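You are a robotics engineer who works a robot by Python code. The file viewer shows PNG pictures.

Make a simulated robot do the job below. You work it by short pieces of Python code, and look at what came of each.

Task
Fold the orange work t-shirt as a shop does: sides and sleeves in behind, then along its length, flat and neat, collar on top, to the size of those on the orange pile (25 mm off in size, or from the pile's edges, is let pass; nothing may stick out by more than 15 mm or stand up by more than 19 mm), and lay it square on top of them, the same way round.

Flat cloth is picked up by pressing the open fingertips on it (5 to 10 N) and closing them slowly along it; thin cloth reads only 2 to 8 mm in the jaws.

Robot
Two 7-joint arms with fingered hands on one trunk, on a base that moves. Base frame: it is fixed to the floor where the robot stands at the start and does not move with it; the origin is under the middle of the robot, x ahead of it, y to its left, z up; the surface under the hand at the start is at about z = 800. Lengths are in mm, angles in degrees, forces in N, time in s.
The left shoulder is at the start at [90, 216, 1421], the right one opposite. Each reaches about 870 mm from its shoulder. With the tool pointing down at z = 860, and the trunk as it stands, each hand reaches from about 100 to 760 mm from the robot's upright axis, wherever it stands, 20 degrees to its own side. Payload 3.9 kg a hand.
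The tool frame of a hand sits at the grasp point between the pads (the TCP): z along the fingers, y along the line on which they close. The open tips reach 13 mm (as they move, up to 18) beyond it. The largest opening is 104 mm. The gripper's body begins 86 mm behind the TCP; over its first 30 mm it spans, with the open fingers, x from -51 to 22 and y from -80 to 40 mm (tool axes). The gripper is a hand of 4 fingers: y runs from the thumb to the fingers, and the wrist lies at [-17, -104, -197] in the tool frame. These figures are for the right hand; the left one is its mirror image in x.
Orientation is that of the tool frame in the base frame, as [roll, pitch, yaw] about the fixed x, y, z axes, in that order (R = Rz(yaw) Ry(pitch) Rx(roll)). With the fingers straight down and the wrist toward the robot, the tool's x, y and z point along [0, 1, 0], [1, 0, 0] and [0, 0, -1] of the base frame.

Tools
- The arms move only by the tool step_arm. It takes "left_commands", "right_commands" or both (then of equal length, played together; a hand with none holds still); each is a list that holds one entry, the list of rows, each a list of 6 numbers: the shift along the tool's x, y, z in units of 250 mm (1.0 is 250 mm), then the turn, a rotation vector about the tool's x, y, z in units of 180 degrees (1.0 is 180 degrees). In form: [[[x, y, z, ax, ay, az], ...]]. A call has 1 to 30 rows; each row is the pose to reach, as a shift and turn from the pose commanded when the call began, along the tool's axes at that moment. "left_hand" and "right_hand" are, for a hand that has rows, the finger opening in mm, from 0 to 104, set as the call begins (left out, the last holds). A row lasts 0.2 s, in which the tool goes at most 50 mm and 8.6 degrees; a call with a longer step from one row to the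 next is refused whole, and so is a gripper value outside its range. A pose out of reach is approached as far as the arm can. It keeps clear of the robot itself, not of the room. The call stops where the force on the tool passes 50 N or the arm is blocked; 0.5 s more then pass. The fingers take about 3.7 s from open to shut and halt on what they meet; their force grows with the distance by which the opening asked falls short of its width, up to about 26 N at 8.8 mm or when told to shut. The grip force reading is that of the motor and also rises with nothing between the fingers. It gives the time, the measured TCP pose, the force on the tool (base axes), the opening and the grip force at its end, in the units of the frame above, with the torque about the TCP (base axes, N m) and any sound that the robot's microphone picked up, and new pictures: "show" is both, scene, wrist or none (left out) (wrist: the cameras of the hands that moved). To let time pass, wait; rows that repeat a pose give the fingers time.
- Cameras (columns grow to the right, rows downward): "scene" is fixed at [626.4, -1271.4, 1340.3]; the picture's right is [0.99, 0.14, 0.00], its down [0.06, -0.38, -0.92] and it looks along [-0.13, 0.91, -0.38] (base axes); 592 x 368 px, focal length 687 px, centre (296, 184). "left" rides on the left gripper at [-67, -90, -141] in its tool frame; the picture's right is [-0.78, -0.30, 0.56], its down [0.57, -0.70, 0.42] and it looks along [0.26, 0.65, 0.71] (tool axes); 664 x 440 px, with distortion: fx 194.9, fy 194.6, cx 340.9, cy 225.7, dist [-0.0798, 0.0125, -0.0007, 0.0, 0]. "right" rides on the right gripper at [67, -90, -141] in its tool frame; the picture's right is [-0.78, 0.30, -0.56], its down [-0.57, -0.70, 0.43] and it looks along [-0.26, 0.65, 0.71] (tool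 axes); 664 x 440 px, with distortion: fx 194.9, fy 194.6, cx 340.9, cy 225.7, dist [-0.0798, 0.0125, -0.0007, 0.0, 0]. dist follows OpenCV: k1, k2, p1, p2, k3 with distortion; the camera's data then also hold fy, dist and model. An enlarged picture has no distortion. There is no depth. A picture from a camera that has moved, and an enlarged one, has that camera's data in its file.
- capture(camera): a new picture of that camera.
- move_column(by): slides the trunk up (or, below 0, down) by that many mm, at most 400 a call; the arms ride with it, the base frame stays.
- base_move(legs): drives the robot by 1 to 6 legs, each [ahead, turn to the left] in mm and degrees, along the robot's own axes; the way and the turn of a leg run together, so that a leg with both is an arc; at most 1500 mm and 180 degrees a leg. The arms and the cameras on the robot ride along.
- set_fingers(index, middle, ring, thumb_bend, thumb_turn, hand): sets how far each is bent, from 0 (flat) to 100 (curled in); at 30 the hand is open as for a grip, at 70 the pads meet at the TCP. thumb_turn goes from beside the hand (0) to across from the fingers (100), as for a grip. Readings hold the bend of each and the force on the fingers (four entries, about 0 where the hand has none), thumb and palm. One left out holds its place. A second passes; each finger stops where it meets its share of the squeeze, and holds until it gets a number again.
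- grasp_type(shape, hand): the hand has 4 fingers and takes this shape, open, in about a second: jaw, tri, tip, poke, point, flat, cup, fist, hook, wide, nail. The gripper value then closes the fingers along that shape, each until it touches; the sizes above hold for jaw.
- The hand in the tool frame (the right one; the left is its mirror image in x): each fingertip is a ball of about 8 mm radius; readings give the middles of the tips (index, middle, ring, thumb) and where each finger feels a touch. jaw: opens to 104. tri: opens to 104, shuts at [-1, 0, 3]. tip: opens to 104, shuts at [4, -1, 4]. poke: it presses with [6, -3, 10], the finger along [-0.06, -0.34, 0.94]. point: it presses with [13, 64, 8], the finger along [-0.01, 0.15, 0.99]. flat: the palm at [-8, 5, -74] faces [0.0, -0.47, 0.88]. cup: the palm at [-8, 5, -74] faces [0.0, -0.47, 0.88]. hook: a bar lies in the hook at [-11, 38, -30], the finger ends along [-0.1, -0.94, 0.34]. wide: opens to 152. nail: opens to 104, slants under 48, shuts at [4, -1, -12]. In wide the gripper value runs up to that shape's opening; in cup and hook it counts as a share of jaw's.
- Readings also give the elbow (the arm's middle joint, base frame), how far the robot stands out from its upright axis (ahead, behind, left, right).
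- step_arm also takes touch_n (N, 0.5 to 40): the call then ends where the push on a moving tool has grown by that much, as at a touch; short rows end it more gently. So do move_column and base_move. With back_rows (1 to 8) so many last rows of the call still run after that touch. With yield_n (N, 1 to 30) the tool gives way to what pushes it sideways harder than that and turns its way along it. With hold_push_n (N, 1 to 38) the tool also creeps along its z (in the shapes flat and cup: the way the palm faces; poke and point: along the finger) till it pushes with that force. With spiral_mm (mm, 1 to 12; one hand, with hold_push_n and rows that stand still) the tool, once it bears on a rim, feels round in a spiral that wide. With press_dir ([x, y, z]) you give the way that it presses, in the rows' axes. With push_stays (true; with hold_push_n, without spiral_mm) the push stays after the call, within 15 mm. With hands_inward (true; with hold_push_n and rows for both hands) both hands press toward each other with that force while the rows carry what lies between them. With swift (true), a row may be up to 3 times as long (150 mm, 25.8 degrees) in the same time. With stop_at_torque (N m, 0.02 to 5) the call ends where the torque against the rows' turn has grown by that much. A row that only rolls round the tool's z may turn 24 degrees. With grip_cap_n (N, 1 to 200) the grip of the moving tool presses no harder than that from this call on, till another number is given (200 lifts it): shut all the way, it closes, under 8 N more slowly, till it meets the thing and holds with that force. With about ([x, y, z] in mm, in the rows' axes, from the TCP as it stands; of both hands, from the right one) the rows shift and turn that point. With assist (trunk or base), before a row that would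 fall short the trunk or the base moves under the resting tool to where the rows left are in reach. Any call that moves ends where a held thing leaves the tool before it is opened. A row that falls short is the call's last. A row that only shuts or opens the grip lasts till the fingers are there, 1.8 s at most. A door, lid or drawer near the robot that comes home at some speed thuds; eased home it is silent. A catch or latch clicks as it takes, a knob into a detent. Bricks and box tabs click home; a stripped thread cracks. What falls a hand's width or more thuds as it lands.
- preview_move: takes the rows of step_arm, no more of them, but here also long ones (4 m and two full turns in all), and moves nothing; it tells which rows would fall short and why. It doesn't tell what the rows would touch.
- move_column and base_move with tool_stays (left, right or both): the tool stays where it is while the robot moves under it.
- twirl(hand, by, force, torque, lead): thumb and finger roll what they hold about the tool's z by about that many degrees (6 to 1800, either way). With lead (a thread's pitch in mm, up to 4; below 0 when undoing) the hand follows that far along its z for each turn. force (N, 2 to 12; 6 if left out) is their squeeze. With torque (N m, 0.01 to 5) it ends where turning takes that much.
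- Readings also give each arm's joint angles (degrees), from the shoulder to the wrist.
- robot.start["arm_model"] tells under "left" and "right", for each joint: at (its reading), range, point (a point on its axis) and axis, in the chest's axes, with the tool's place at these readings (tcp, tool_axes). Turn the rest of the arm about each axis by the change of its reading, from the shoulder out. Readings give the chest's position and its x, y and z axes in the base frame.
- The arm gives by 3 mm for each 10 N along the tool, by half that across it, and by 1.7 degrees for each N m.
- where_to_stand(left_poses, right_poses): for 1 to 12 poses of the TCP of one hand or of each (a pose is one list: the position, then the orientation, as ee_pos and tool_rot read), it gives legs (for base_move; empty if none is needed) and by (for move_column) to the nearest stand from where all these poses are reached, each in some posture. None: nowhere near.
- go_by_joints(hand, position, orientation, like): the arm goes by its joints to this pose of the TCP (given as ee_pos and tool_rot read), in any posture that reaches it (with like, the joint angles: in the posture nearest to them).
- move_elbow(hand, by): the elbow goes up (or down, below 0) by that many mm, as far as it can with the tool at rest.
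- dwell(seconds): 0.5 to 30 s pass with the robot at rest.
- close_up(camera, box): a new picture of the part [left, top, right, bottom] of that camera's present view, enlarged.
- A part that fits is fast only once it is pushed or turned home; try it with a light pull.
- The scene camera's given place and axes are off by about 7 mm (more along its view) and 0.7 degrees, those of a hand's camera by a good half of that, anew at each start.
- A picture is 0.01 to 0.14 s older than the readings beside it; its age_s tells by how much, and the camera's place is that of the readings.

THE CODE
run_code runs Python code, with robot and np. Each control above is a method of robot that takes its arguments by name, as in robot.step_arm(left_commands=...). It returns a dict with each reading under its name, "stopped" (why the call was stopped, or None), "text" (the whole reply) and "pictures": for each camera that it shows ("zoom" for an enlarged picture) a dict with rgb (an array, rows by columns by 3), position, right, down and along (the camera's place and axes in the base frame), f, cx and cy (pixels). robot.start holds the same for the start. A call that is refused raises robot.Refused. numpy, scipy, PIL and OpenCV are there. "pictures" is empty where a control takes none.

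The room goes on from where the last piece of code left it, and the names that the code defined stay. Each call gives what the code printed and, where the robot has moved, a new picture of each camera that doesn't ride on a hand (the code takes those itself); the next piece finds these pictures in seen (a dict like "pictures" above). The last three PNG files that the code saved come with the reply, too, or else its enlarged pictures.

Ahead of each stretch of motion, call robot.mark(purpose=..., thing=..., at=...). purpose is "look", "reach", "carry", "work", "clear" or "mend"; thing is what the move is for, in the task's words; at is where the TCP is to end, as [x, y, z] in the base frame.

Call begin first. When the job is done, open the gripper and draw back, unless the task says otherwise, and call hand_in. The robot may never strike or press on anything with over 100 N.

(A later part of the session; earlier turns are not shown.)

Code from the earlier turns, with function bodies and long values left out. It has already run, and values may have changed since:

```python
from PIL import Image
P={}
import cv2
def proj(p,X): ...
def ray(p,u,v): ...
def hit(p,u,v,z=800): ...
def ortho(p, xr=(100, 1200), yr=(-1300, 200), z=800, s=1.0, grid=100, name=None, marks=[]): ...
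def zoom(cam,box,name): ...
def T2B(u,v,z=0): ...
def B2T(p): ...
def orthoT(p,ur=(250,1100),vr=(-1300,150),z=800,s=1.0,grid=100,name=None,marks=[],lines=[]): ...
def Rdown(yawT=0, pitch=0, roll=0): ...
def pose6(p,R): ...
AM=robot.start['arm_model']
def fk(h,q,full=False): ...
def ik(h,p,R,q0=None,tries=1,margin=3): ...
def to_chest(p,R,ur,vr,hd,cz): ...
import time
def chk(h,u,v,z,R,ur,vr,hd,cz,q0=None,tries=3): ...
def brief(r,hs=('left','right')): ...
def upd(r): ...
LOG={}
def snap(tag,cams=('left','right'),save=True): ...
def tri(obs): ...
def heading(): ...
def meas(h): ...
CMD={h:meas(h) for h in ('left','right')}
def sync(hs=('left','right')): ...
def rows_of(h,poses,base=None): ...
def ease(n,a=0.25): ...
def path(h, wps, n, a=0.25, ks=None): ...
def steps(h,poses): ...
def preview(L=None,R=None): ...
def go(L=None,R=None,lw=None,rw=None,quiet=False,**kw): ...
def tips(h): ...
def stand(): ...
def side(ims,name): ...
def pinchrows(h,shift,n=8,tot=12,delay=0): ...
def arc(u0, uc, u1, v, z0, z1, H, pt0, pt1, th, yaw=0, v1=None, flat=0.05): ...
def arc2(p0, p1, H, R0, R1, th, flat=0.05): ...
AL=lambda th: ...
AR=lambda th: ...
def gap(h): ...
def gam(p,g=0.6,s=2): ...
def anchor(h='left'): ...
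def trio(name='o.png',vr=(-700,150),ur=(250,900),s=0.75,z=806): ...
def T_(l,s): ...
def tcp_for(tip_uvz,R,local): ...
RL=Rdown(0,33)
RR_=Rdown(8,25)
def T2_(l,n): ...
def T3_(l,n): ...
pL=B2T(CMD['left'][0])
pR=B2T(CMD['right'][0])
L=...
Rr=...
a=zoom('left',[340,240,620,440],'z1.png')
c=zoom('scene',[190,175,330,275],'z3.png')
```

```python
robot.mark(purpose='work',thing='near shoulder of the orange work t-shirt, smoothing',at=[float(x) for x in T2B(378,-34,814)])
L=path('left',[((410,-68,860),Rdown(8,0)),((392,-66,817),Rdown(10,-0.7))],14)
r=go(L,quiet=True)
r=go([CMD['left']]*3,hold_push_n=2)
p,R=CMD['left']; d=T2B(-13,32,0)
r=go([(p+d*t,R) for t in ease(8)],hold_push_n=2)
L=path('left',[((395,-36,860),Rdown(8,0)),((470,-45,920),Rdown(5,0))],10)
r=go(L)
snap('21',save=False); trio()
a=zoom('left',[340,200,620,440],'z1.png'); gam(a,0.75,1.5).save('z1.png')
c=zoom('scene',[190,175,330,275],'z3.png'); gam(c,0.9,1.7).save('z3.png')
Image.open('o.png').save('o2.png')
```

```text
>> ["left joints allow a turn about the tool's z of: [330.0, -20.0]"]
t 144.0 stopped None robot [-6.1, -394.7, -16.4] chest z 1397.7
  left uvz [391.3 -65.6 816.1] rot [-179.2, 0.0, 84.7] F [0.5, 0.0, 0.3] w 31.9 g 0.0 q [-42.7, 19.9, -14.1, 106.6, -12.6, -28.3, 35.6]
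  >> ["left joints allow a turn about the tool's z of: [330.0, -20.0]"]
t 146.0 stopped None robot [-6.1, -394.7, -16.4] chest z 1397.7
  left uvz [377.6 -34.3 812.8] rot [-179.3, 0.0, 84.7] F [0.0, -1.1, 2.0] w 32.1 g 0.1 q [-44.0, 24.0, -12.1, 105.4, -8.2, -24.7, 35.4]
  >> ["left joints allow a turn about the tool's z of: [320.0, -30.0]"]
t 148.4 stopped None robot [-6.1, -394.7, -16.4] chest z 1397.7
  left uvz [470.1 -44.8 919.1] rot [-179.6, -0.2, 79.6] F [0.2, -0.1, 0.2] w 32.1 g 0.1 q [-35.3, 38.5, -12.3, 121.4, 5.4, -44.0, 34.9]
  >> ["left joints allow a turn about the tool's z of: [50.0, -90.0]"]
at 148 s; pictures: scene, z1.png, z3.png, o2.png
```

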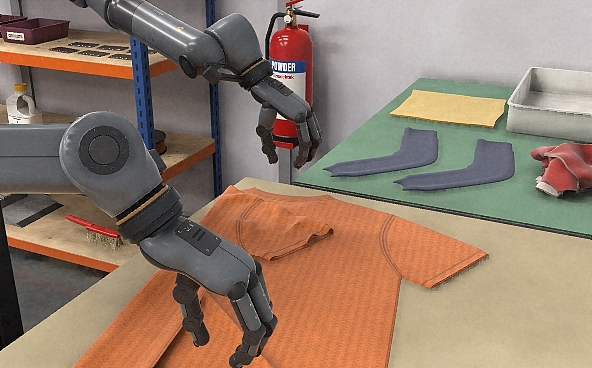

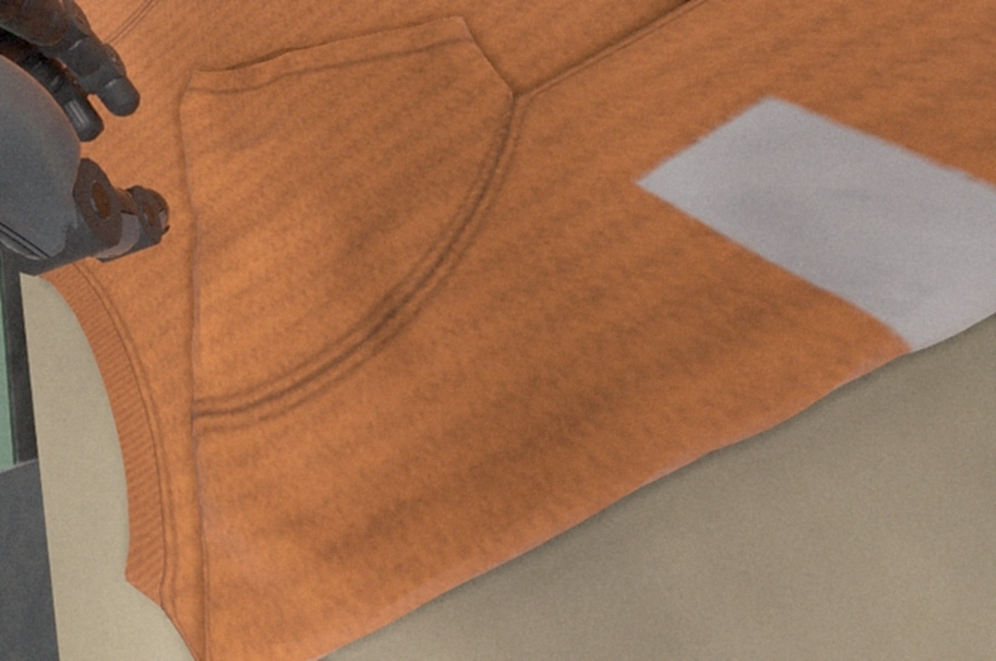

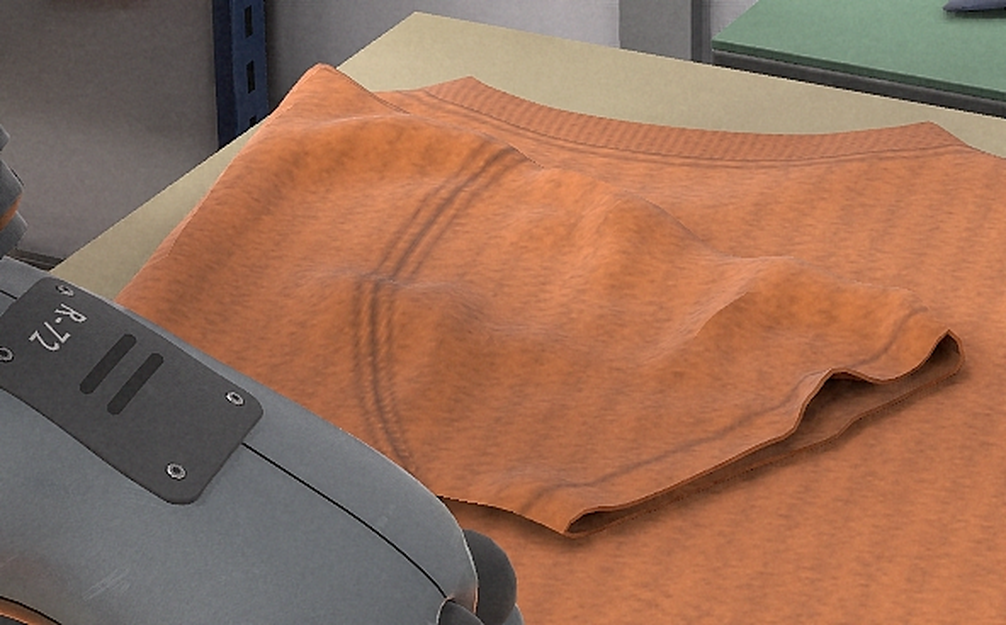

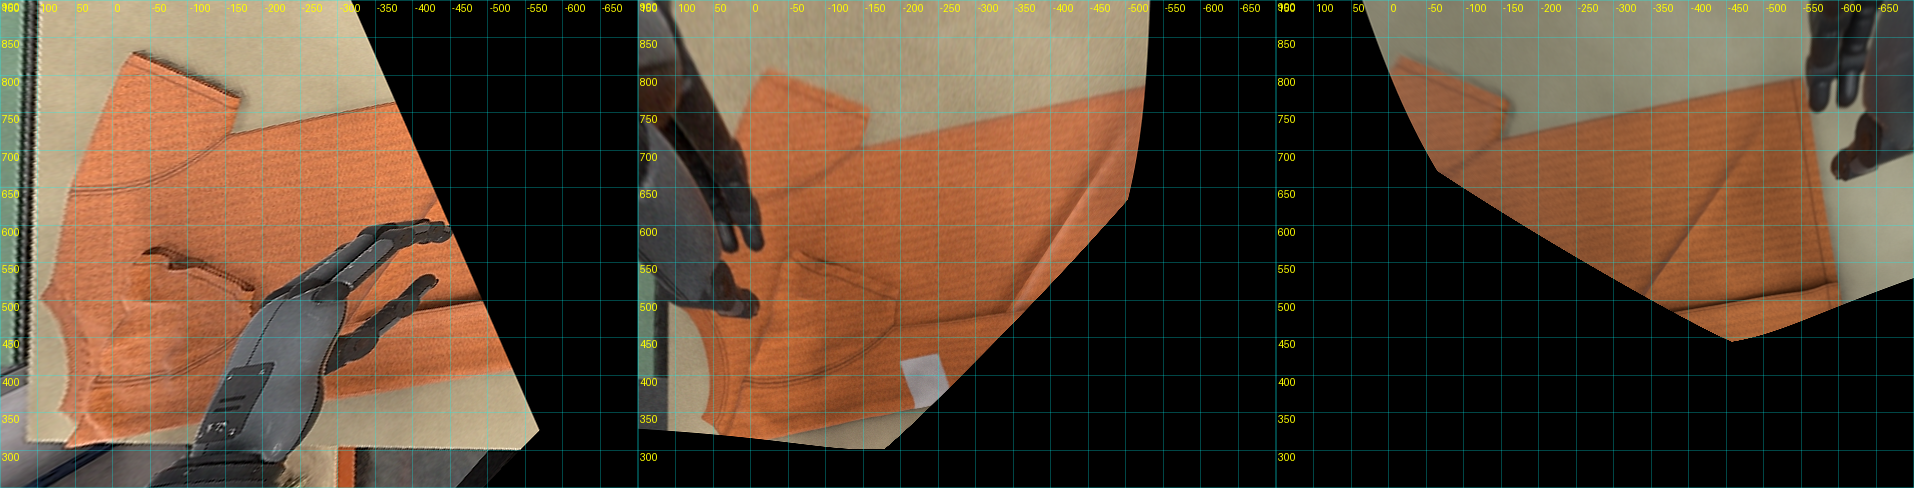

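```python
# fast IK by damped least squares
def fkJ(h,q):
    m=AM[h]; R=np.eye(3); t=np.zeros(3); pts=[]; ax=[]
    for i in range(7):
        a=AX[h][i]; p=PT[h][i]; pts.append(R@p+t); ax.append(R@a)
        th=np.radians(q[i]-m['at'][i]); K=KK[h][i]; Ri=np.eye(3)+np.sin(th)*K+(1-np.cos(th))*K@K
        t=R@(p-Ri@p)+t; R=R@Ri
    tcp=R@np.array(m['tcp'])+t; Rt=R@np.array(m['tool_axes']).T; pts=np.array(pts); ax=np.array(ax)
    return tcp,Rt,np.vstack([np.cross(ax,tcp-pts).T,ax.T*250])*np.pi/180,pts
AX={h:np.array(AM[h]['axis'])/np.linalg.norm(AM[h]['axis'],axis=1)[:,None] for h in AM}; PT={h:np.array(AM[h]['point']) for h in AM}
KK={h:[np.array([[0,-a[2],a[1]],[a[2],0,-a[0]],[-a[1],a[0],0]]) for a in AX[h]] for h in AM}
LO=np.array(AM['left']['range'])[:,0]+5; HI=np.array(AM['left']['range'])[:,1]-5; LO[3]=25
QN=np.array([20,45,-35,85,10,-35,30.])
def ik2(h,p,R,q0,it=40):
    q=np.array(q0,float)
    for k in range(it):
        t,Rt,J,pts=fkJ(h,q); e=np.r_[p-t,cv2.Rodrigues(R@Rt.T)[0].ravel()*250]
        if np.linalg.norm(e)<0.3 and k>3: break
        w=np.ones(7)
        for _ in range(2):
            Jw=J*w; Ji=Jw.T@np.linalg.inv(Jw@Jw.T+0.05*np.eye(6)); dq=Ji@e+(np.eye(7)-Ji@Jw)@((QN-q)*0.08*w)*(k<it-10)
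            bad=((q<=LO)&(dq<0))|((q>=HI)&(dq>0))
            if not bad.any(): break
            w[bad]=0
        dq*=min(1,20/np.abs(dq).max()); q=np.clip(q+dq,LO,HI)
    t,Rt,J,pts=fkJ(h,q); return np.linalg.norm(np.r_[p-t,cv2.Rodrigues(R@Rt.T)[0].ravel()*250]),q,pts
def seq(h,ws,st,q0=None):
    q=QN if q0 is None else q0; out=[]
    for (p,R) in ws:
        pc,Rc=to_chest(T2B(*p),R,*st); e,q,pts=ik2(h,pc,Rc,q); out.append((round(e),q.round().astype(int).tolist(),pts[3].round().tolist(),pts[5].round().tolist()))
    return out
def S2T(a,b,z,o=(423,85),ang=10.9):
    c,s=np.cos(np.radians(ang)),np.sin(np.radians(ang)); return (o[0]+a*c-b*s,o[1]+a*s+b*c,z)
import itertools
res=[]; t0=time.time()
for mode in ('fingers_out','thumb_out'):
    yaw=-79 if mode=='fingers_out' else 101; sg=1 if mode=='fingers_out' else -1
    aL,aR=(105,-95) if mode=='fingers_out' else (-95,105)
    for ur,vr,hd,cz in itertools.product((30,130),(-600,-385,-200,-50),(-60,-35,-10) if sg>0 else (10,35,60),(1350,1220)):
        W=lambda a:[(S2T(a,-665,815),Rdown(yaw,0)),(S2T(a,-360,1090),Rdown(yaw,sg*12)),(S2T(a,-70,830),Rdown(yaw,sg*25))]
        l=seq('left',W(aL),(ur,vr,hd,cz)); r_=seq('right',W(aR),(ur,vr,hd,cz))
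        res.append((max(x[0] for x in l+r_),mode,ur,vr,hd,cz,[x[0] for x in l],[x[0] for x in r_]))
res.sort(key=lambda x:x[0])
for x in res[:14]: print(x)
print([x for x in res if x[3]==-385][:8]); print(time.time()-t0)
```

```text
(33, 'fingers_out', 130, -50, -60, 1350, [0, 20, 0], [0, 0, 33])
(44, 'fingers_out', 130, -50, -35, 1220, [6, 0, 0], [0, 44, 25])
(55, 'fingers_out', 130, -50, -60, 1220, [0, 51, 0], [0, 55, 4])
(57, 'fingers_out', 130, -50, -35, 1350, [57, 16, 0], [0, 0, 41])
(75, 'fingers_out', 30, -50, -35, 1220, [52, 0, 0], [0, 64, 75])
(75, 'fingers_out', 130, -200, -60, 1220, [0, 67, 0], [0, 75, 68])
(80, 'fingers_out', 30, -50, -60, 1220, [0, 0, 0], [0, 77, 80])
(99, 'fingers_out', 130, -200, -60, 1350, [0, 57, 0], [0, 19, 99])
(101, 'fingers_out', 30, -50, -60, 1350, [25, 0, 0], [54, 23, 101])
(101, 'fingers_out', 130, -50, -10, 1220, [101, 0, 0], [0, 38, 43])
(102, 'fingers_out', 30, -50, -35, 1350, [102, 0, 0], [0, 6, 86])
(107, 'thumb_out', 130, -600, 60, 1350, [107, 50, 0], [0, 0, 92])
(108, 'fingers_out', 130, -200, -35, 1220, [0, 79, 0], [0, 71, 108])
(111, 'thumb_out', 30, -385, 10, 1220, [97, 0, 0], [0, 0, 111])
[(111, 'thumb_out', 30, -385, 10, 1220, [97, 0, 0], [0, 0, 111]), (127, 'thumb_out', 130, -385, 10, 1350, [105, 127, 0], [0, 0, 117]), (152, 'thumb_out', 30, -385, 10, 1350, [152, 87, 0], [0, 0, 150]), (161, 'thumb_out', 130, -385, 10, 1220, [117, 20, 161], [0, 0, 75]), (163, 'thumb_out', 130, -385, 60, 1220, [127, 97, 0], [0, 0, 163]), (167, 'fingers_out', 130, -385, -60, 1220, [0, 4, 0], [0, 66, 167]), (180, 'thumb_out', 30, -385, 35, 1220, [180, 0, 0], [0, 0, 12]), (193, 'fingers_out', 130, -385, -60, 1350, [0, 0, 32], [0, 54, 193])]
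7.522109746932983
at 148 s; pictures: none, as the robot has not moved
```

```python
res=[]
for aL,aR in ((105,-95),(-95,105)):
    for ur,vr,hd,cz in itertools.product((20,100),(-385,),(-10,5,20),(1397,1300,1220)):
        W=lambda a,yaw,p1:[(S2T(a,-665,815),Rdown(yaw,0)),(S2T(a,-520,990),Rdown(yaw,0)),(S2T(a,-360,1090),Rdown(yaw,p1/2)),(S2T(a,-200,990),Rdown(yaw,p1)),(S2T(a,-50,830),Rdown(yaw,p1))]
        l=seq('left',W(aL,-79,0),(ur,vr,hd,cz)); r_=seq('right',W(aR,101,0),(ur,vr,hd,cz))
        res.append((max(x[0] for x in l+r_),aL,ur,vr,hd,cz,[x[0] for x in l],[x[0] for x in r_]))
res.sort(key=lambda x:x[0])
for x in res[:14]: print(x)
print('pick-up')
for ur,hd,cz in itertools.product((20,100),(0,-25,-45),(1397,1300)):
    W=lambda a:[(S2T(a,-350,820),Rdown(-79,-25)),(S2T(a,-260,1000),Rdown(-79,-10)),(S2T(a,-150,1220),Rdown(-79,10))]
    l=seq('left',W(105),(ur,-385,hd,cz)); r_=seq('right',W(-95),(ur,-385,hd,cz)); print(ur,hd,cz,[x[0] for x in l],[x[0] for x in r_])
print('far side')
for cz in (1397,1320):
    print(cz,seq('left',[((795,-45,810),Rdown(-22,0)),((600,-80,1000),Rdown(10,15)),((400,-120,830),Rdown(44,30))],(100,-385,-1,cz)),seq('right',[((760,-535,815),Rdown(11,0)),((640,-560,830),Rdown(11,30))],(100,-385,-1,cz)))
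```

```text
(17, 105, 20, -385, 5, 1220, [17, 0, 0, 0, 0], [0, 0, 0, 0, 0])
(30, -95, 20, -385, 20, 1220, [0, 0, 0, 0, 0], [0, 0, 0, 0, 30])
(31, -95, 100, -385, 20, 1300, [0, 0, 31, 25, 0], [0, 0, 0, 0, 21])
(47, 105, 100, -385, 5, 1300, [0, 0, 0, 0, 0], [0, 21, 1, 0, 47])
(50, 105, 100, -385, 20, 1300, [50, 0, 0, 0, 0], [0, 0, 0, 0, 0])
(51, 105, 20, -385, 5, 1300, [43, 0, 0, 0, 0], [0, 0, 0, 0, 51])
(55, -95, 20, -385, 20, 1300, [0, 0, 0, 0, 0], [0, 0, 0, 0, 55])
(68, -95, 100, -385, 20, 1397, [2, 0, 0, 0, 0], [0, 0, 0, 0, 68])
(71, -95, 100, -385, 5, 1220, [0, 0, 71, 38, 0], [0, 0, 0, 0, 67])
(91, 105, 100, -385, 5, 1397, [37, 0, 0, 0, 0], [0, 0, 0, 0, 91])
(99, -95, 100, -385, 5, 1300, [0, 0, 71, 39, 0], [0, 0, 0, 0, 99])
(100, -95, 20, -385, 5, 1220, [0, 0, 42, 0, 0], [0, 0, 0, 0, 100])
(100, -95, 20, -385, 20, 1397, [82, 0, 0, 0, 0], [10, 0, 0, 0, 100])
(103, 105, 20, -385, 20, 1300, [103, 0, 0, 0, 10], [0, 1, 11, 0, 0])
pick-up
20 0 1397 [0, 0, 0] [0, 31, 80]
20 0 1300 [0, 0, 0] [0, 115, 60]
20 -25 1397 [0, 0, 0] [46, 88, 154]
20 -25 1300 [0, 0, 0] [0, 69, 116]
20 -45 1397 [0, 0, 53] [122, 151, 213]
20 -45 1300 [0, 0, 61] [113, 146, 153]
100 0 1397 [0, 0, 0] [0, 70, 229]
100 0 1300 [0, 0, 0] [0, 108, 251]
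100 -25 1397 [0, 0, 18] [0, 72, 143]
100 -25 1300 [0, 0, 35] [0, 83, 95]
100 -45 1397 [0, 0, 13] [72, 81, 155]
100 -45 1300 [0, 20, 77] [45, 102, 183]
far side
1397 [(27, [44, 28, -51, 25, 92, -24, -41], [300.0, 308.0, -169.0], [572.0, 391.0, -378.0]), (0, [-17, 43, -21, 118, -11, -48, 58], [14.0, 411.0, -215.0], [343.0, 301.0, -234.0]), (0, [-26, 29, -48, 87, -72, -76, 130], [-49.0, 335.0, -242.0], [150.0, 149.0, -449.0])] [(0, [35, 13, -47, 41, 19, -27, 31], [263.0, -247.0, -222.0], [564.0, -177.0, -385.0]), (0, [-8, 0, -12, 71, -26, 4, 24], [55.0, -219.0, -290.0], [362.0, -221.0, -449.0])]
1320 [(0, [39, 31, -27, 41, 64, -39, -30], [281.0, 334.0, -176.0], [597.0, 405.0, -313.0]), (0, [-16, 37, -12, 130, -2, -60, 43], [15.0, 390.0, -232.0], [342.0, 301.0, -157.0]), (0, [-35, 31, -43, 105, -74, -76, 119], [-89.0, 340.0, -218.0], [150.0, 149.0, -372.0])] [(0, [31, 23, -45, 65, 20, -42, 33], [249.0, -300.0, -221.0], [564.0, -177.0, -308.0]), (0, [-12, 14, -22, 88, -37, -8, 48], [34.0, -280.0, -283.0], [362.0, -221.0, -372.0])]
at 148 s; pictures: none, as the robot has not moved
```

```python
robot.mark(purpose='reach',thing='far sleeve and far hem corner of the orange work t-shirt',at=[float(x) for x in T2B(785,-42,810)])
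sync()
r=upd(robot.move_column(by=-105,tool_stays='both')); brief(r); sync()
L=path('left',[((640,-45,915),Rdown(-10,0)),((782,-42,850),Rdown(-22,0))],15)
Rr=path('right',[((700,-540,905),Rdown(11,0)),((755,-535,855),Rdown(11,0))],15)
preview(L,Rr)
r=go(L,Rr,lw=46,rw=46,grip_cap_n=10)
snap('22')
a=orthoT(P['left'],ur=(650,900),vr=(-220,80),s=2.2,grid=50,z=800,marks=tips('left')); b=orthoT(P['right'],ur=(620,870),vr=(-650,-400),s=2.2,grid=50,z=805,marks=tips('right'))
side([a,b],'o.png')
```

```text
t 150.6 stopped None robot [-6.1, -394.7, -16.4] chest z 1291.6
  left uvz [470.6 -44.6 919.3] rot [-179.6, -0.2, 79.7] F [0.2, -0.2, 0.4] w 32.1 g 0.1 q [-39.8, 47.0, -2.6, 138.9, 15.3, -56.3, 36.9]
  right uvz [ 639.7 -551.   930.4] rot [179.9, 0.0, 84.5] F [0.1, 0.5, 0.1] w 31.5 g 0.1 q [14.0, 41.2, -36.6, 116.3, 18.3, -69.0, 40.5]
L steps [29.6  2.6]
R steps [12.7  0.2]
every row is in reach
left fingertips at the last pose, as now bent (base frame): [[756.0, -271.0, 847.0], [769.0, -256.0, 847.0], [781.0, -239.0, 851.0], [723.0, -235.0, 848.0]]
right fingertips at the last pose, as now bent (base frame): [[611.0, -709.0, 850.0], [609.0, -729.0, 850.0], [607.0, -750.0, 854.0], [561.0, -714.0, 851.0]]
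t 154.1 stopped None robot [-6.1, -394.7, -16.4] chest z 1291.6
  left uvz [781.8 -43.4 851.1] rot [-179.9, 0.0, 52.6] F [0.0, 0.1, 0.2] w 44.9 g 0.0 q [30.8, 42.4, -29.1, 66.0, 59.4, -46.0, -12.9]
  right uvz [ 755.2 -534.1  854.6] rot [179.9, 0.0, 85.6] F [0.0, 0.8, 0.2] w 45.1 g 0.0 q [30.4, 28.1, -42.1, 79.7, 21.6, -53.2, 33.5]
  >> ["left joints allow a turn about the tool's z of: [30.0, -110.0]", "right joints allow a turn about the tool's z of: [100.0, -80.0]"]
at 154 s; pictures: scene, left.png, right.png, o.png
```

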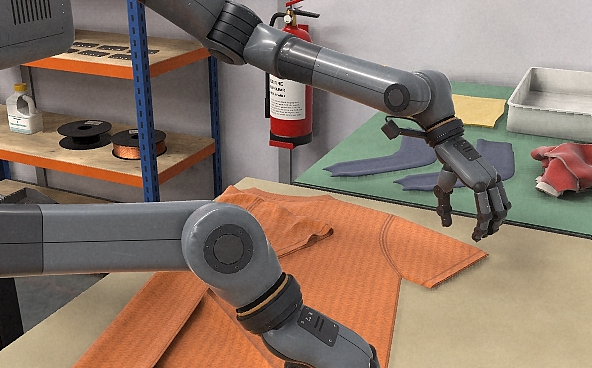

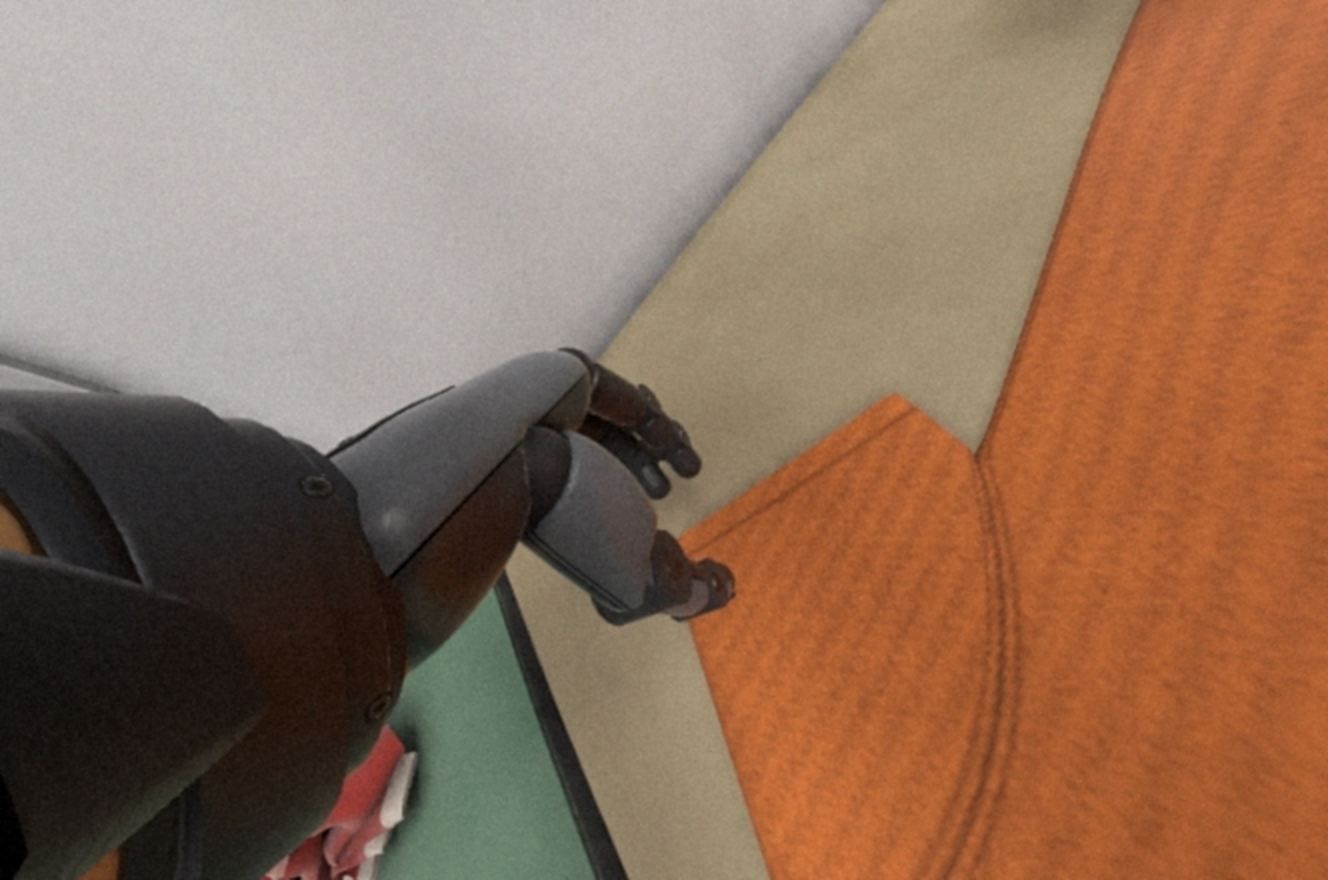

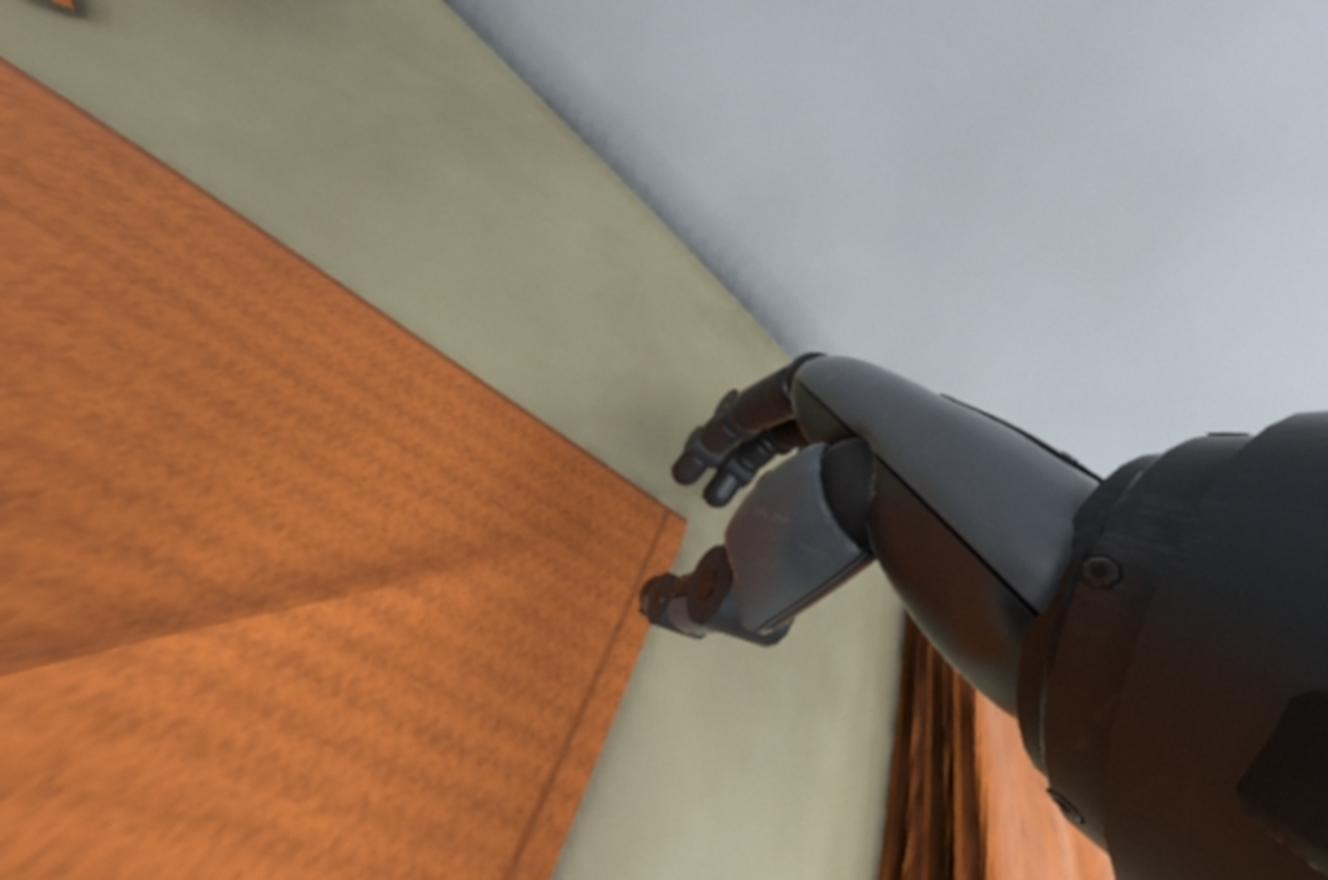

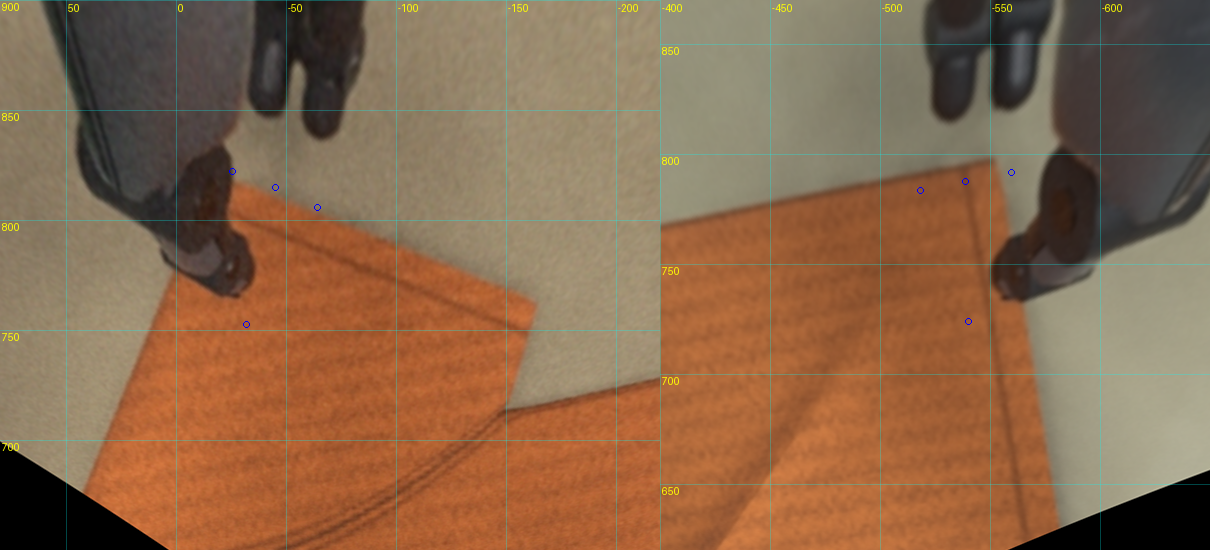

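```python
L=path('left',[((771,-39,815),Rdown(-22,-0.5))],6); Rr=path('right',[((754,-533,820),Rdown(11,-0.3))],6)
r=go(L,Rr,quiet=True)
r=go([CMD['left']]*6,[CMD['right']]*6,hold_push_n=4.5)
for h in ('left','right'): print(tips(h),r[h+'_wrist_torque'])
a=zoom('left',[290,200,470,320],'z1.png'); b=zoom('right',[240,200,420,320],'z2.png')
```

```text
>> ["left joints allow a turn about the tool's z of: [30.0, -110.0]", "right joints allow a turn about the tool's z of: [90.0, -70.0]"]
t 157.2 stopped None robot [-6.1, -394.7, -16.4] chest z 1291.6
  left uvz [771.5 -40.6 807.9] rot [180.0, -0.1, 52.1] F [0.5, -0.3, 3.5] w 45.1 g 0.1 q [30.2, 39.4, -30.0, 59.9, 61.2, -41.5, -18.4]
  right uvz [ 754.9 -533.1  815.1] rot [-179.8, 0.2, 85.6] F [0.2, -0.3, 4.8] w 45.8 g 0.1 q [30.4, 25.0, -43.6, 72.1, 19.9, -47.7, 33.2]
  >> ["left joints allow a turn about the tool's z of: [20.0, -100.0]", "right joints allow a turn about the tool's z of: [90.0, -60.0]"]
[[795.2 -61.4 803.6]
 [804.2 -42.8 804. ]
 [812.  -23.  806.6]
 [742.4 -28.7 804.4]] [0.07, 0.06, 0.01]
[[ 783.2 -517.5  811.8]
 [ 787.1 -537.7  811.4]
 [ 791.3 -558.6  814.6]
 [ 723.7 -539.1  811.8]] [-0.14, -0.04, -0.04]
at 157 s; pictures: scene, z1.png, z2.png
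```

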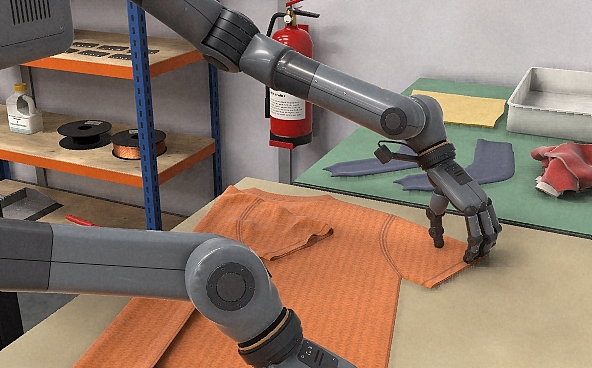

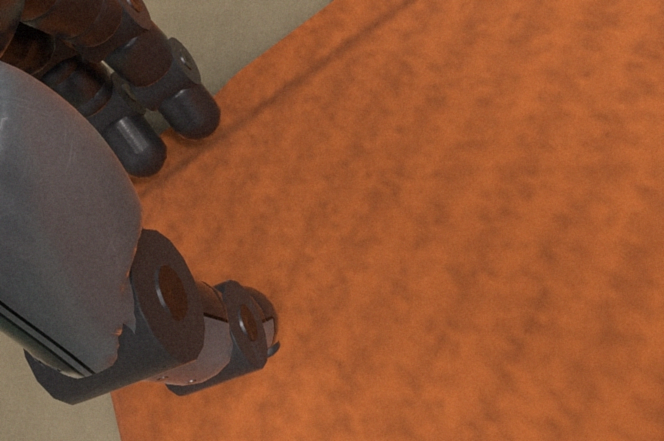

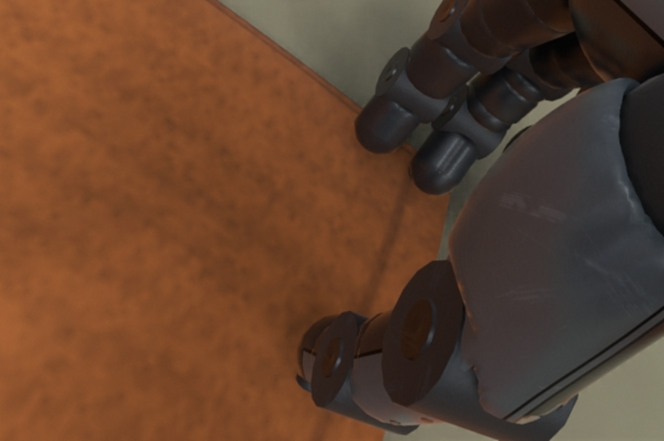

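```python
robot.mark(purpose='work',thing='far side and sleeve of the orange work t-shirt',at=[float(x) for x in T2B(420,-110,825)])
r=go(pinchrows('left',-9,n=6,tot=12),pinchrows('right',-9,n=6,tot=12),lw=0,rw=0,hold_push_n=4.5)
for h in ('left','right'): print(tips(h),gap(h),r[h+'_fingertips'])
a=zoom('left',[290,200,470,320],'z1.png'); b=zoom('right',[240,200,420,320],'z2.png'); c=zoom('scene',[390,200,530,295],'z3.png')
```

```text
t 160.2 stopped None robot [-6.1, -394.7, -16.4] chest z 1291.5
  left uvz [763.3 -37.9 809.2] rot [179.9, 0.0, 52.2] F [0.5, -0.8, 5.3] w 0.0 g 10.1 q [28.2, 40.6, -29.4, 62.9, 60.7, -41.7, -17.3]
  right uvz [ 745.7 -534.   816.1] rot [-179.8, 0.0, 85.7] F [0.2, 0.6, 4.3] w 0.0 g 10.1 q [28.8, 25.8, -43.3, 74.8, 19.2, -48.5, 33.7]
  >> ["left joints allow a turn about the tool's z of: [30.0, -110.0]", "right joints allow a turn about the tool's z of: [90.0, -70.0]"]
[[763.1 -44.8 804.5]
 [772.  -29.5 803.8]
 [774.3 -11.3 808.7]
 [752.2 -31.6 803. ]] [17.2, 19.9, 30.6] [[-6.5, 2.5, 4.7], [11.1, 4.9, 5.4], [28.8, 0.1, 0.5], [1.6, -12.6, 6.2]]
[[ 748.4 -526.5  812.9]
 [ 751.6 -543.8  811.3]
 [ 751.3 -562.4  815.9]
 [ 733.  -536.9  812.9]] [18.6, 19.9, 31.6] [[6.8, 4.1, 3.2], [-10.8, 3.9, 4.8], [-29.0, 0.0, 0.2], [-0.4, -13.0, 3.2]]
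at 161 s; pictures: scene, z1.png, z2.png, z3.png
```

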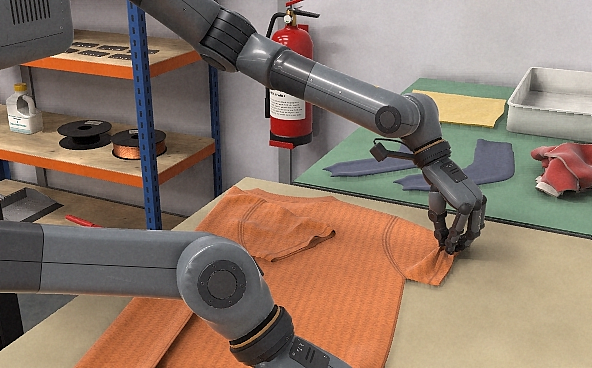

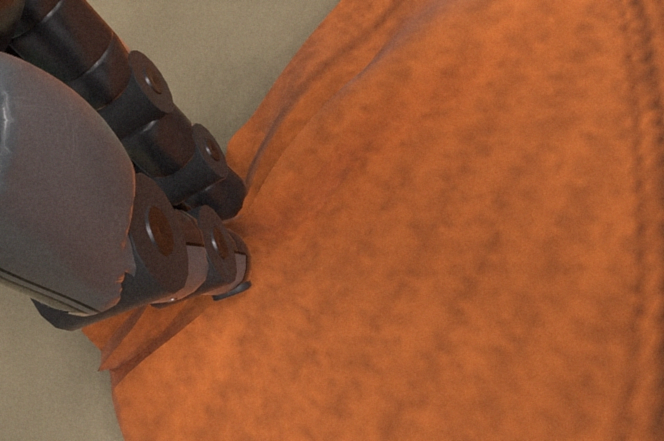

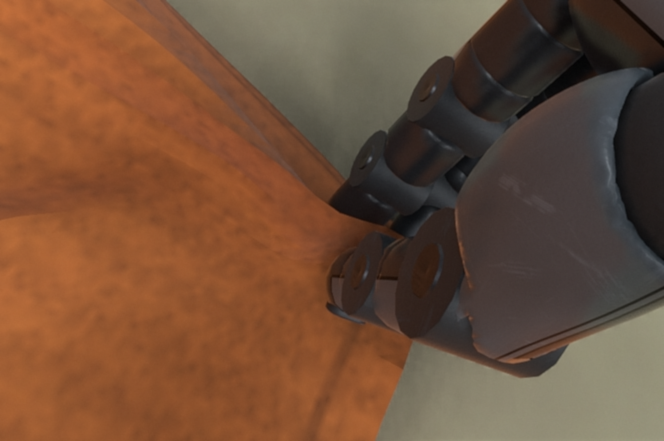

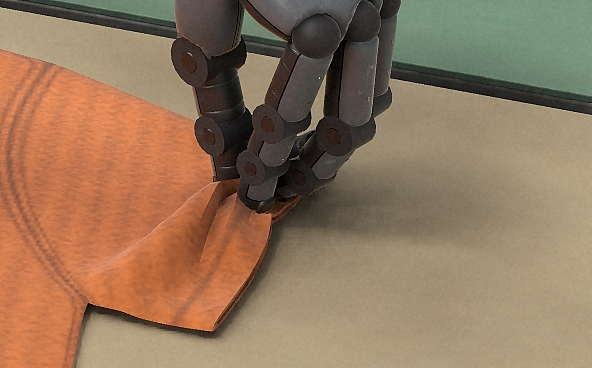

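```python
AL=lambda th: arc2((763,-38,809.5),(446,-92,824),148,Rdown(-22,0),Rdown(36,18),th,flat=0.06)
AR=lambda th: arc2((745.7,-534,816.5),(646.5,-553,828),42,Rdown(11,0),Rdown(11,25),th)
sync()
e=ease(6)
r=go([AL(16*t) for t in e],[AR(35*t) for t in e],grip_cap_n=16)
print(gap('left'),gap('right'),anchor('left'),anchor('right'))
if not r['stopped'] and max(np.linalg.norm(anchor(h)) for h in ('left','right'))<3:
    e=ease(14)
    L=[AL(16+79*t) for t in e]; Rr=[AR(35+60*t) for t in e]
    r=go(L,Rr); print(gap('left'),gap('right'),anchor('left'),anchor('right'))
snap('23')
```

```text
t 164.9 stopped None robot [-6.1, -394.7, -16.4] chest z 1291.7
  left uvz [752.9 -40.4 848.4] rot [179.1, -0.7, 57.6] F [0.2, -0.2, 0.1] w 0.0 g 15.9 q [22.0, 44.3, -26.5, 77.1, 49.5, -45.0, -0.8]
  right uvz [ 734.9 -536.4  838.3] rot [175.2, 0.0, 85.3] F [0.1, 0.4, -0.5] w 0.0 g 16.4 q [23.3, 28.5, -41.3, 84.0, 13.0, -47.9, 37.1]
  >> ["left joints allow a turn about the tool's z of: [50.0, -120.0]", "right joints allow a turn about the tool's z of: [110.0, -90.0]"]
[16.3, 19.3, 30.1] [19.8, 20.1, 31.1] [ 0.2 -0.1  0.1] [-0.   0.4 -0.5]
t 168.8 stopped None robot [-6.1, -394.7, -16.4] chest z 1292.6
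  left uvz [592.3 -67.5 961.4] rot [171.0, -2.7, 83.3] F [0.4, -0.3, 0.1] w 0.0 g 15.8 q [-14.6, 44.1, -12.2, 129.1, 5.9, -64.6, 43.9]
  right uvz [ 692.  -545.6  860.4] rot [167.1, 0.0, 85.4] F [0.0, -0.1, -0.5] w 0.0 g 15.8 q [10.6, 32.1, -38.0, 97.8, 1.1, -43.7, 41.6]
  >> ["left joints allow a turn about the tool's z of: [240.0, -100.0]", "right joints allow a turn about the tool's z of: [80.0, -50.0]"]
[17.3, 17.9, 28.5] [19.8, 19.6, 31.1] [ 0.5 -0.2  0.1] [ 0.  -0.1 -0.5]
at 169 s; pictures: scene, left.png, right.png
```

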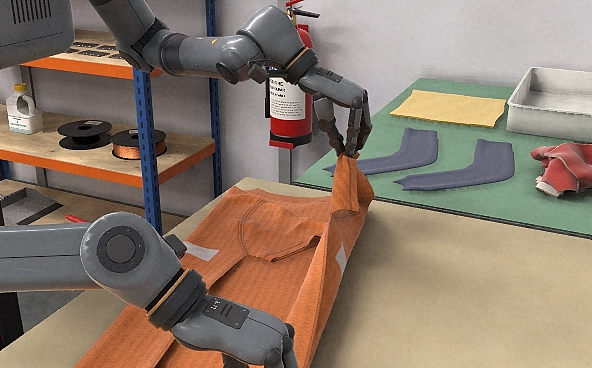

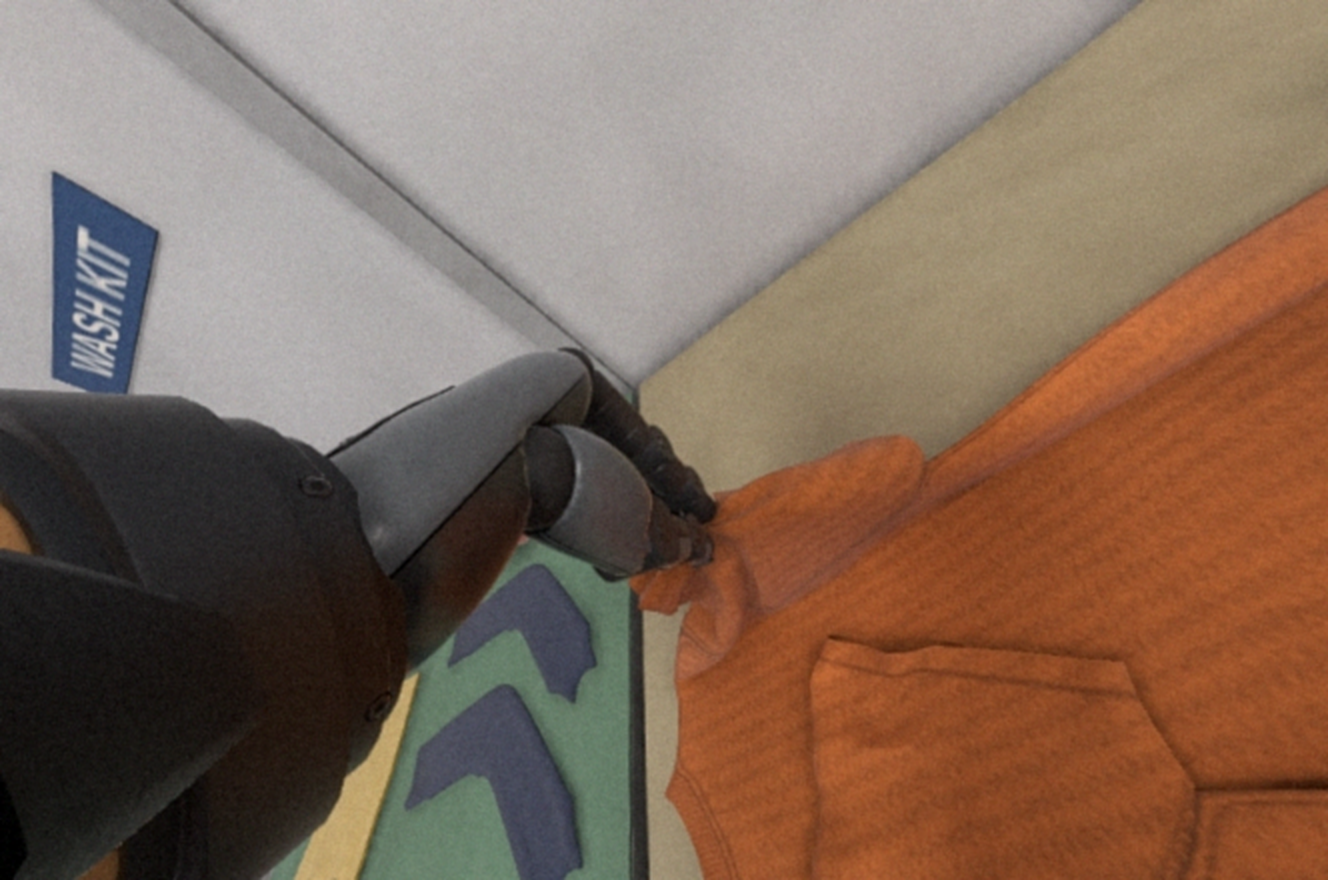

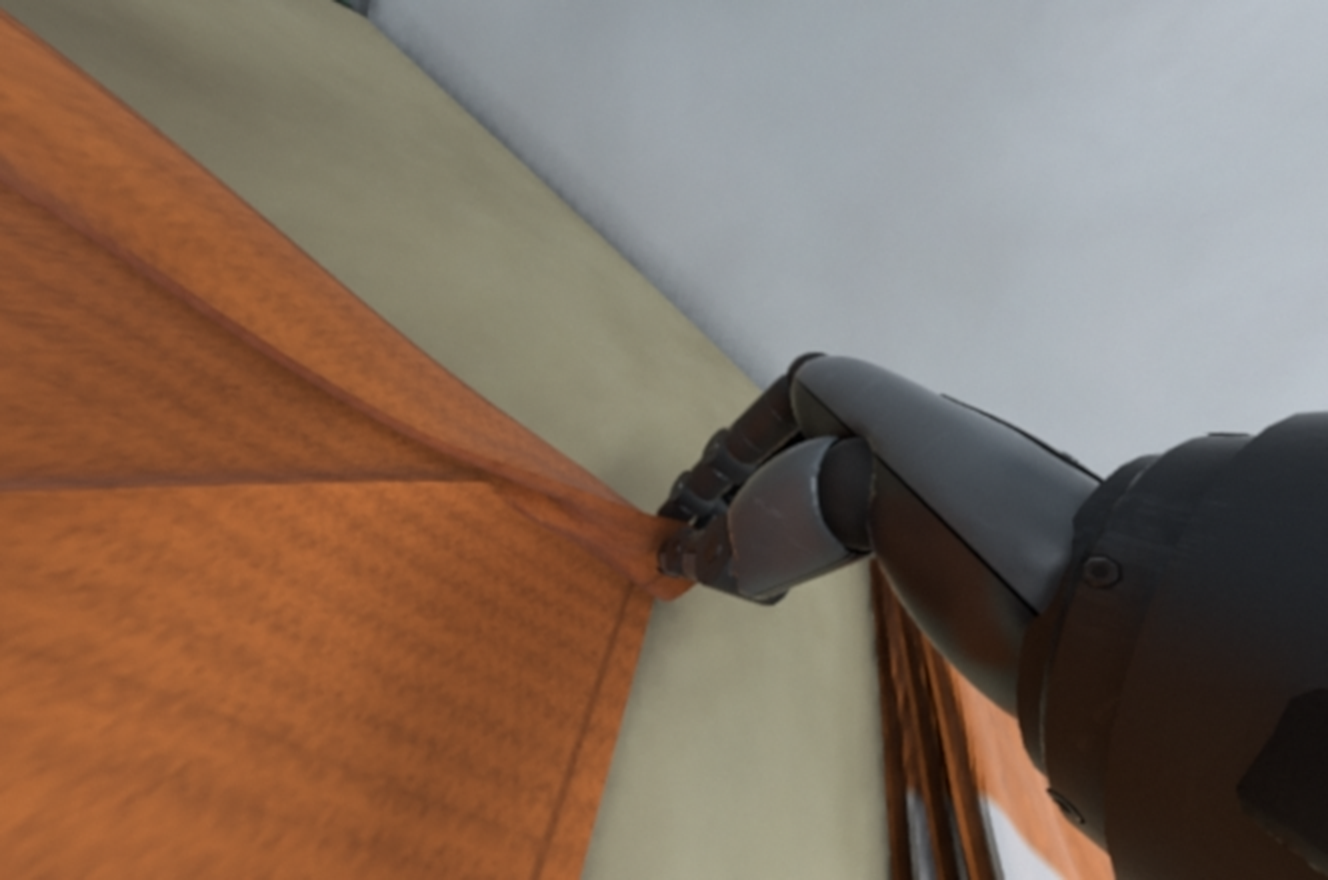

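```python
AL=lambda th: arc2((763,-38,809.5),(452,-91,826),148,Rdown(-22,0),Rdown(32,15),th,flat=0.07)
e=ease(16)
L=[AL(95+79*t) for t in e]; Rr=[AR(95+72*t) for t in e]
preview(L,Rr)
r=go(L,Rr); print(gap('left'),gap('right'),anchor('left'),anchor('right'))
snap('24'); 
def frame(o=(432,85),ang=10.9,aa=(-125,0,138),bb=(20,-720)):
    return [[S2T(a,b,0,o,ang) for b in bb] for a in aa]
def trio(name='o.png',vr=(-700,150),ur=(250,850),s=0.8,z=806,lines=[]):
    sc=robot.capture(camera='scene')['pictures']['scene']; P['scene']=sc
    ims=[orthoT(sc,vr=vr,ur=ur,z=z,s=s,grid=50,lines=lines),orthoT(P['left'],vr=vr,ur=ur,z=z-5,s=s,grid=50,lines=lines),orthoT(P['right'],vr=vr,ur=ur,z=z+1,s=s,grid=50,lines=lines)]
    W=Image.new('RGB',(ims[0].width*2,ims[0].height*2))
    W.paste(ims[0],(0,0)); W.paste(ims[1],(0,ims[0].height)); W.paste(ims[2],(ims[0].width,ims[0].height))
    im=Image.fromarray(sc['rgb']); k=min(ims[0].width/im.width,ims[0].height/im.height); W.paste(im.resize((int(im.width*k),int(im.height*k)),Image.LANCZOS),(ims[0].width,0)); W.save(name)
trio(lines=frame(),s=0.9)
```

```text
L steps [16.9  2.4]
R steps [4.9 0.8]
every row is in reach
left fingertips at the last pose, as now bent (base frame): [[421.0, -214.0, 837.0], [417.0, -196.0, 835.0], [408.0, -180.0, 840.0], [404.0, -209.0, 833.0]]
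right fingertips at the last pose, as now bent (base frame): [[485.0, -699.0, 832.0], [484.0, -717.0, 830.0], [476.0, -734.0, 833.0], [469.0, -706.0, 825.0]]
t 172.4 stopped None robot [-6.1, -394.7, -16.4] chest z 1292.6
  left uvz [455.4 -90.7 840.2] rot [165.8, -0.6, 104.6] F [0.3, -0.3, 0.2] w 0.0 g 16.0 q [-41.6, 21.6, -22.4, 121.0, -46.7, -49.5, 75.0]
  right uvz [ 649.1 -552.9  833.6] rot [157.1, 0.2, 85.3] F [-0.3, -0.7, -1.1] w 0.0 g 16.0 q [-4.9, 25.8, -32.0, 97.5, -20.5, -26.7, 46.5]
  >> ["left joints allow a turn about the tool's z of: [100.0, -40.0]", "right joints allow a turn about the tool's z of: [40.0, -330.0]"]
[16.5, 18.0, 27.9] [18.0, 19.8, 29.8] [ 0.4 -0.2  0.2] [-0.1 -0.8 -1.1]
at 172 s; pictures: scene, left.png, right.png, o.png
```

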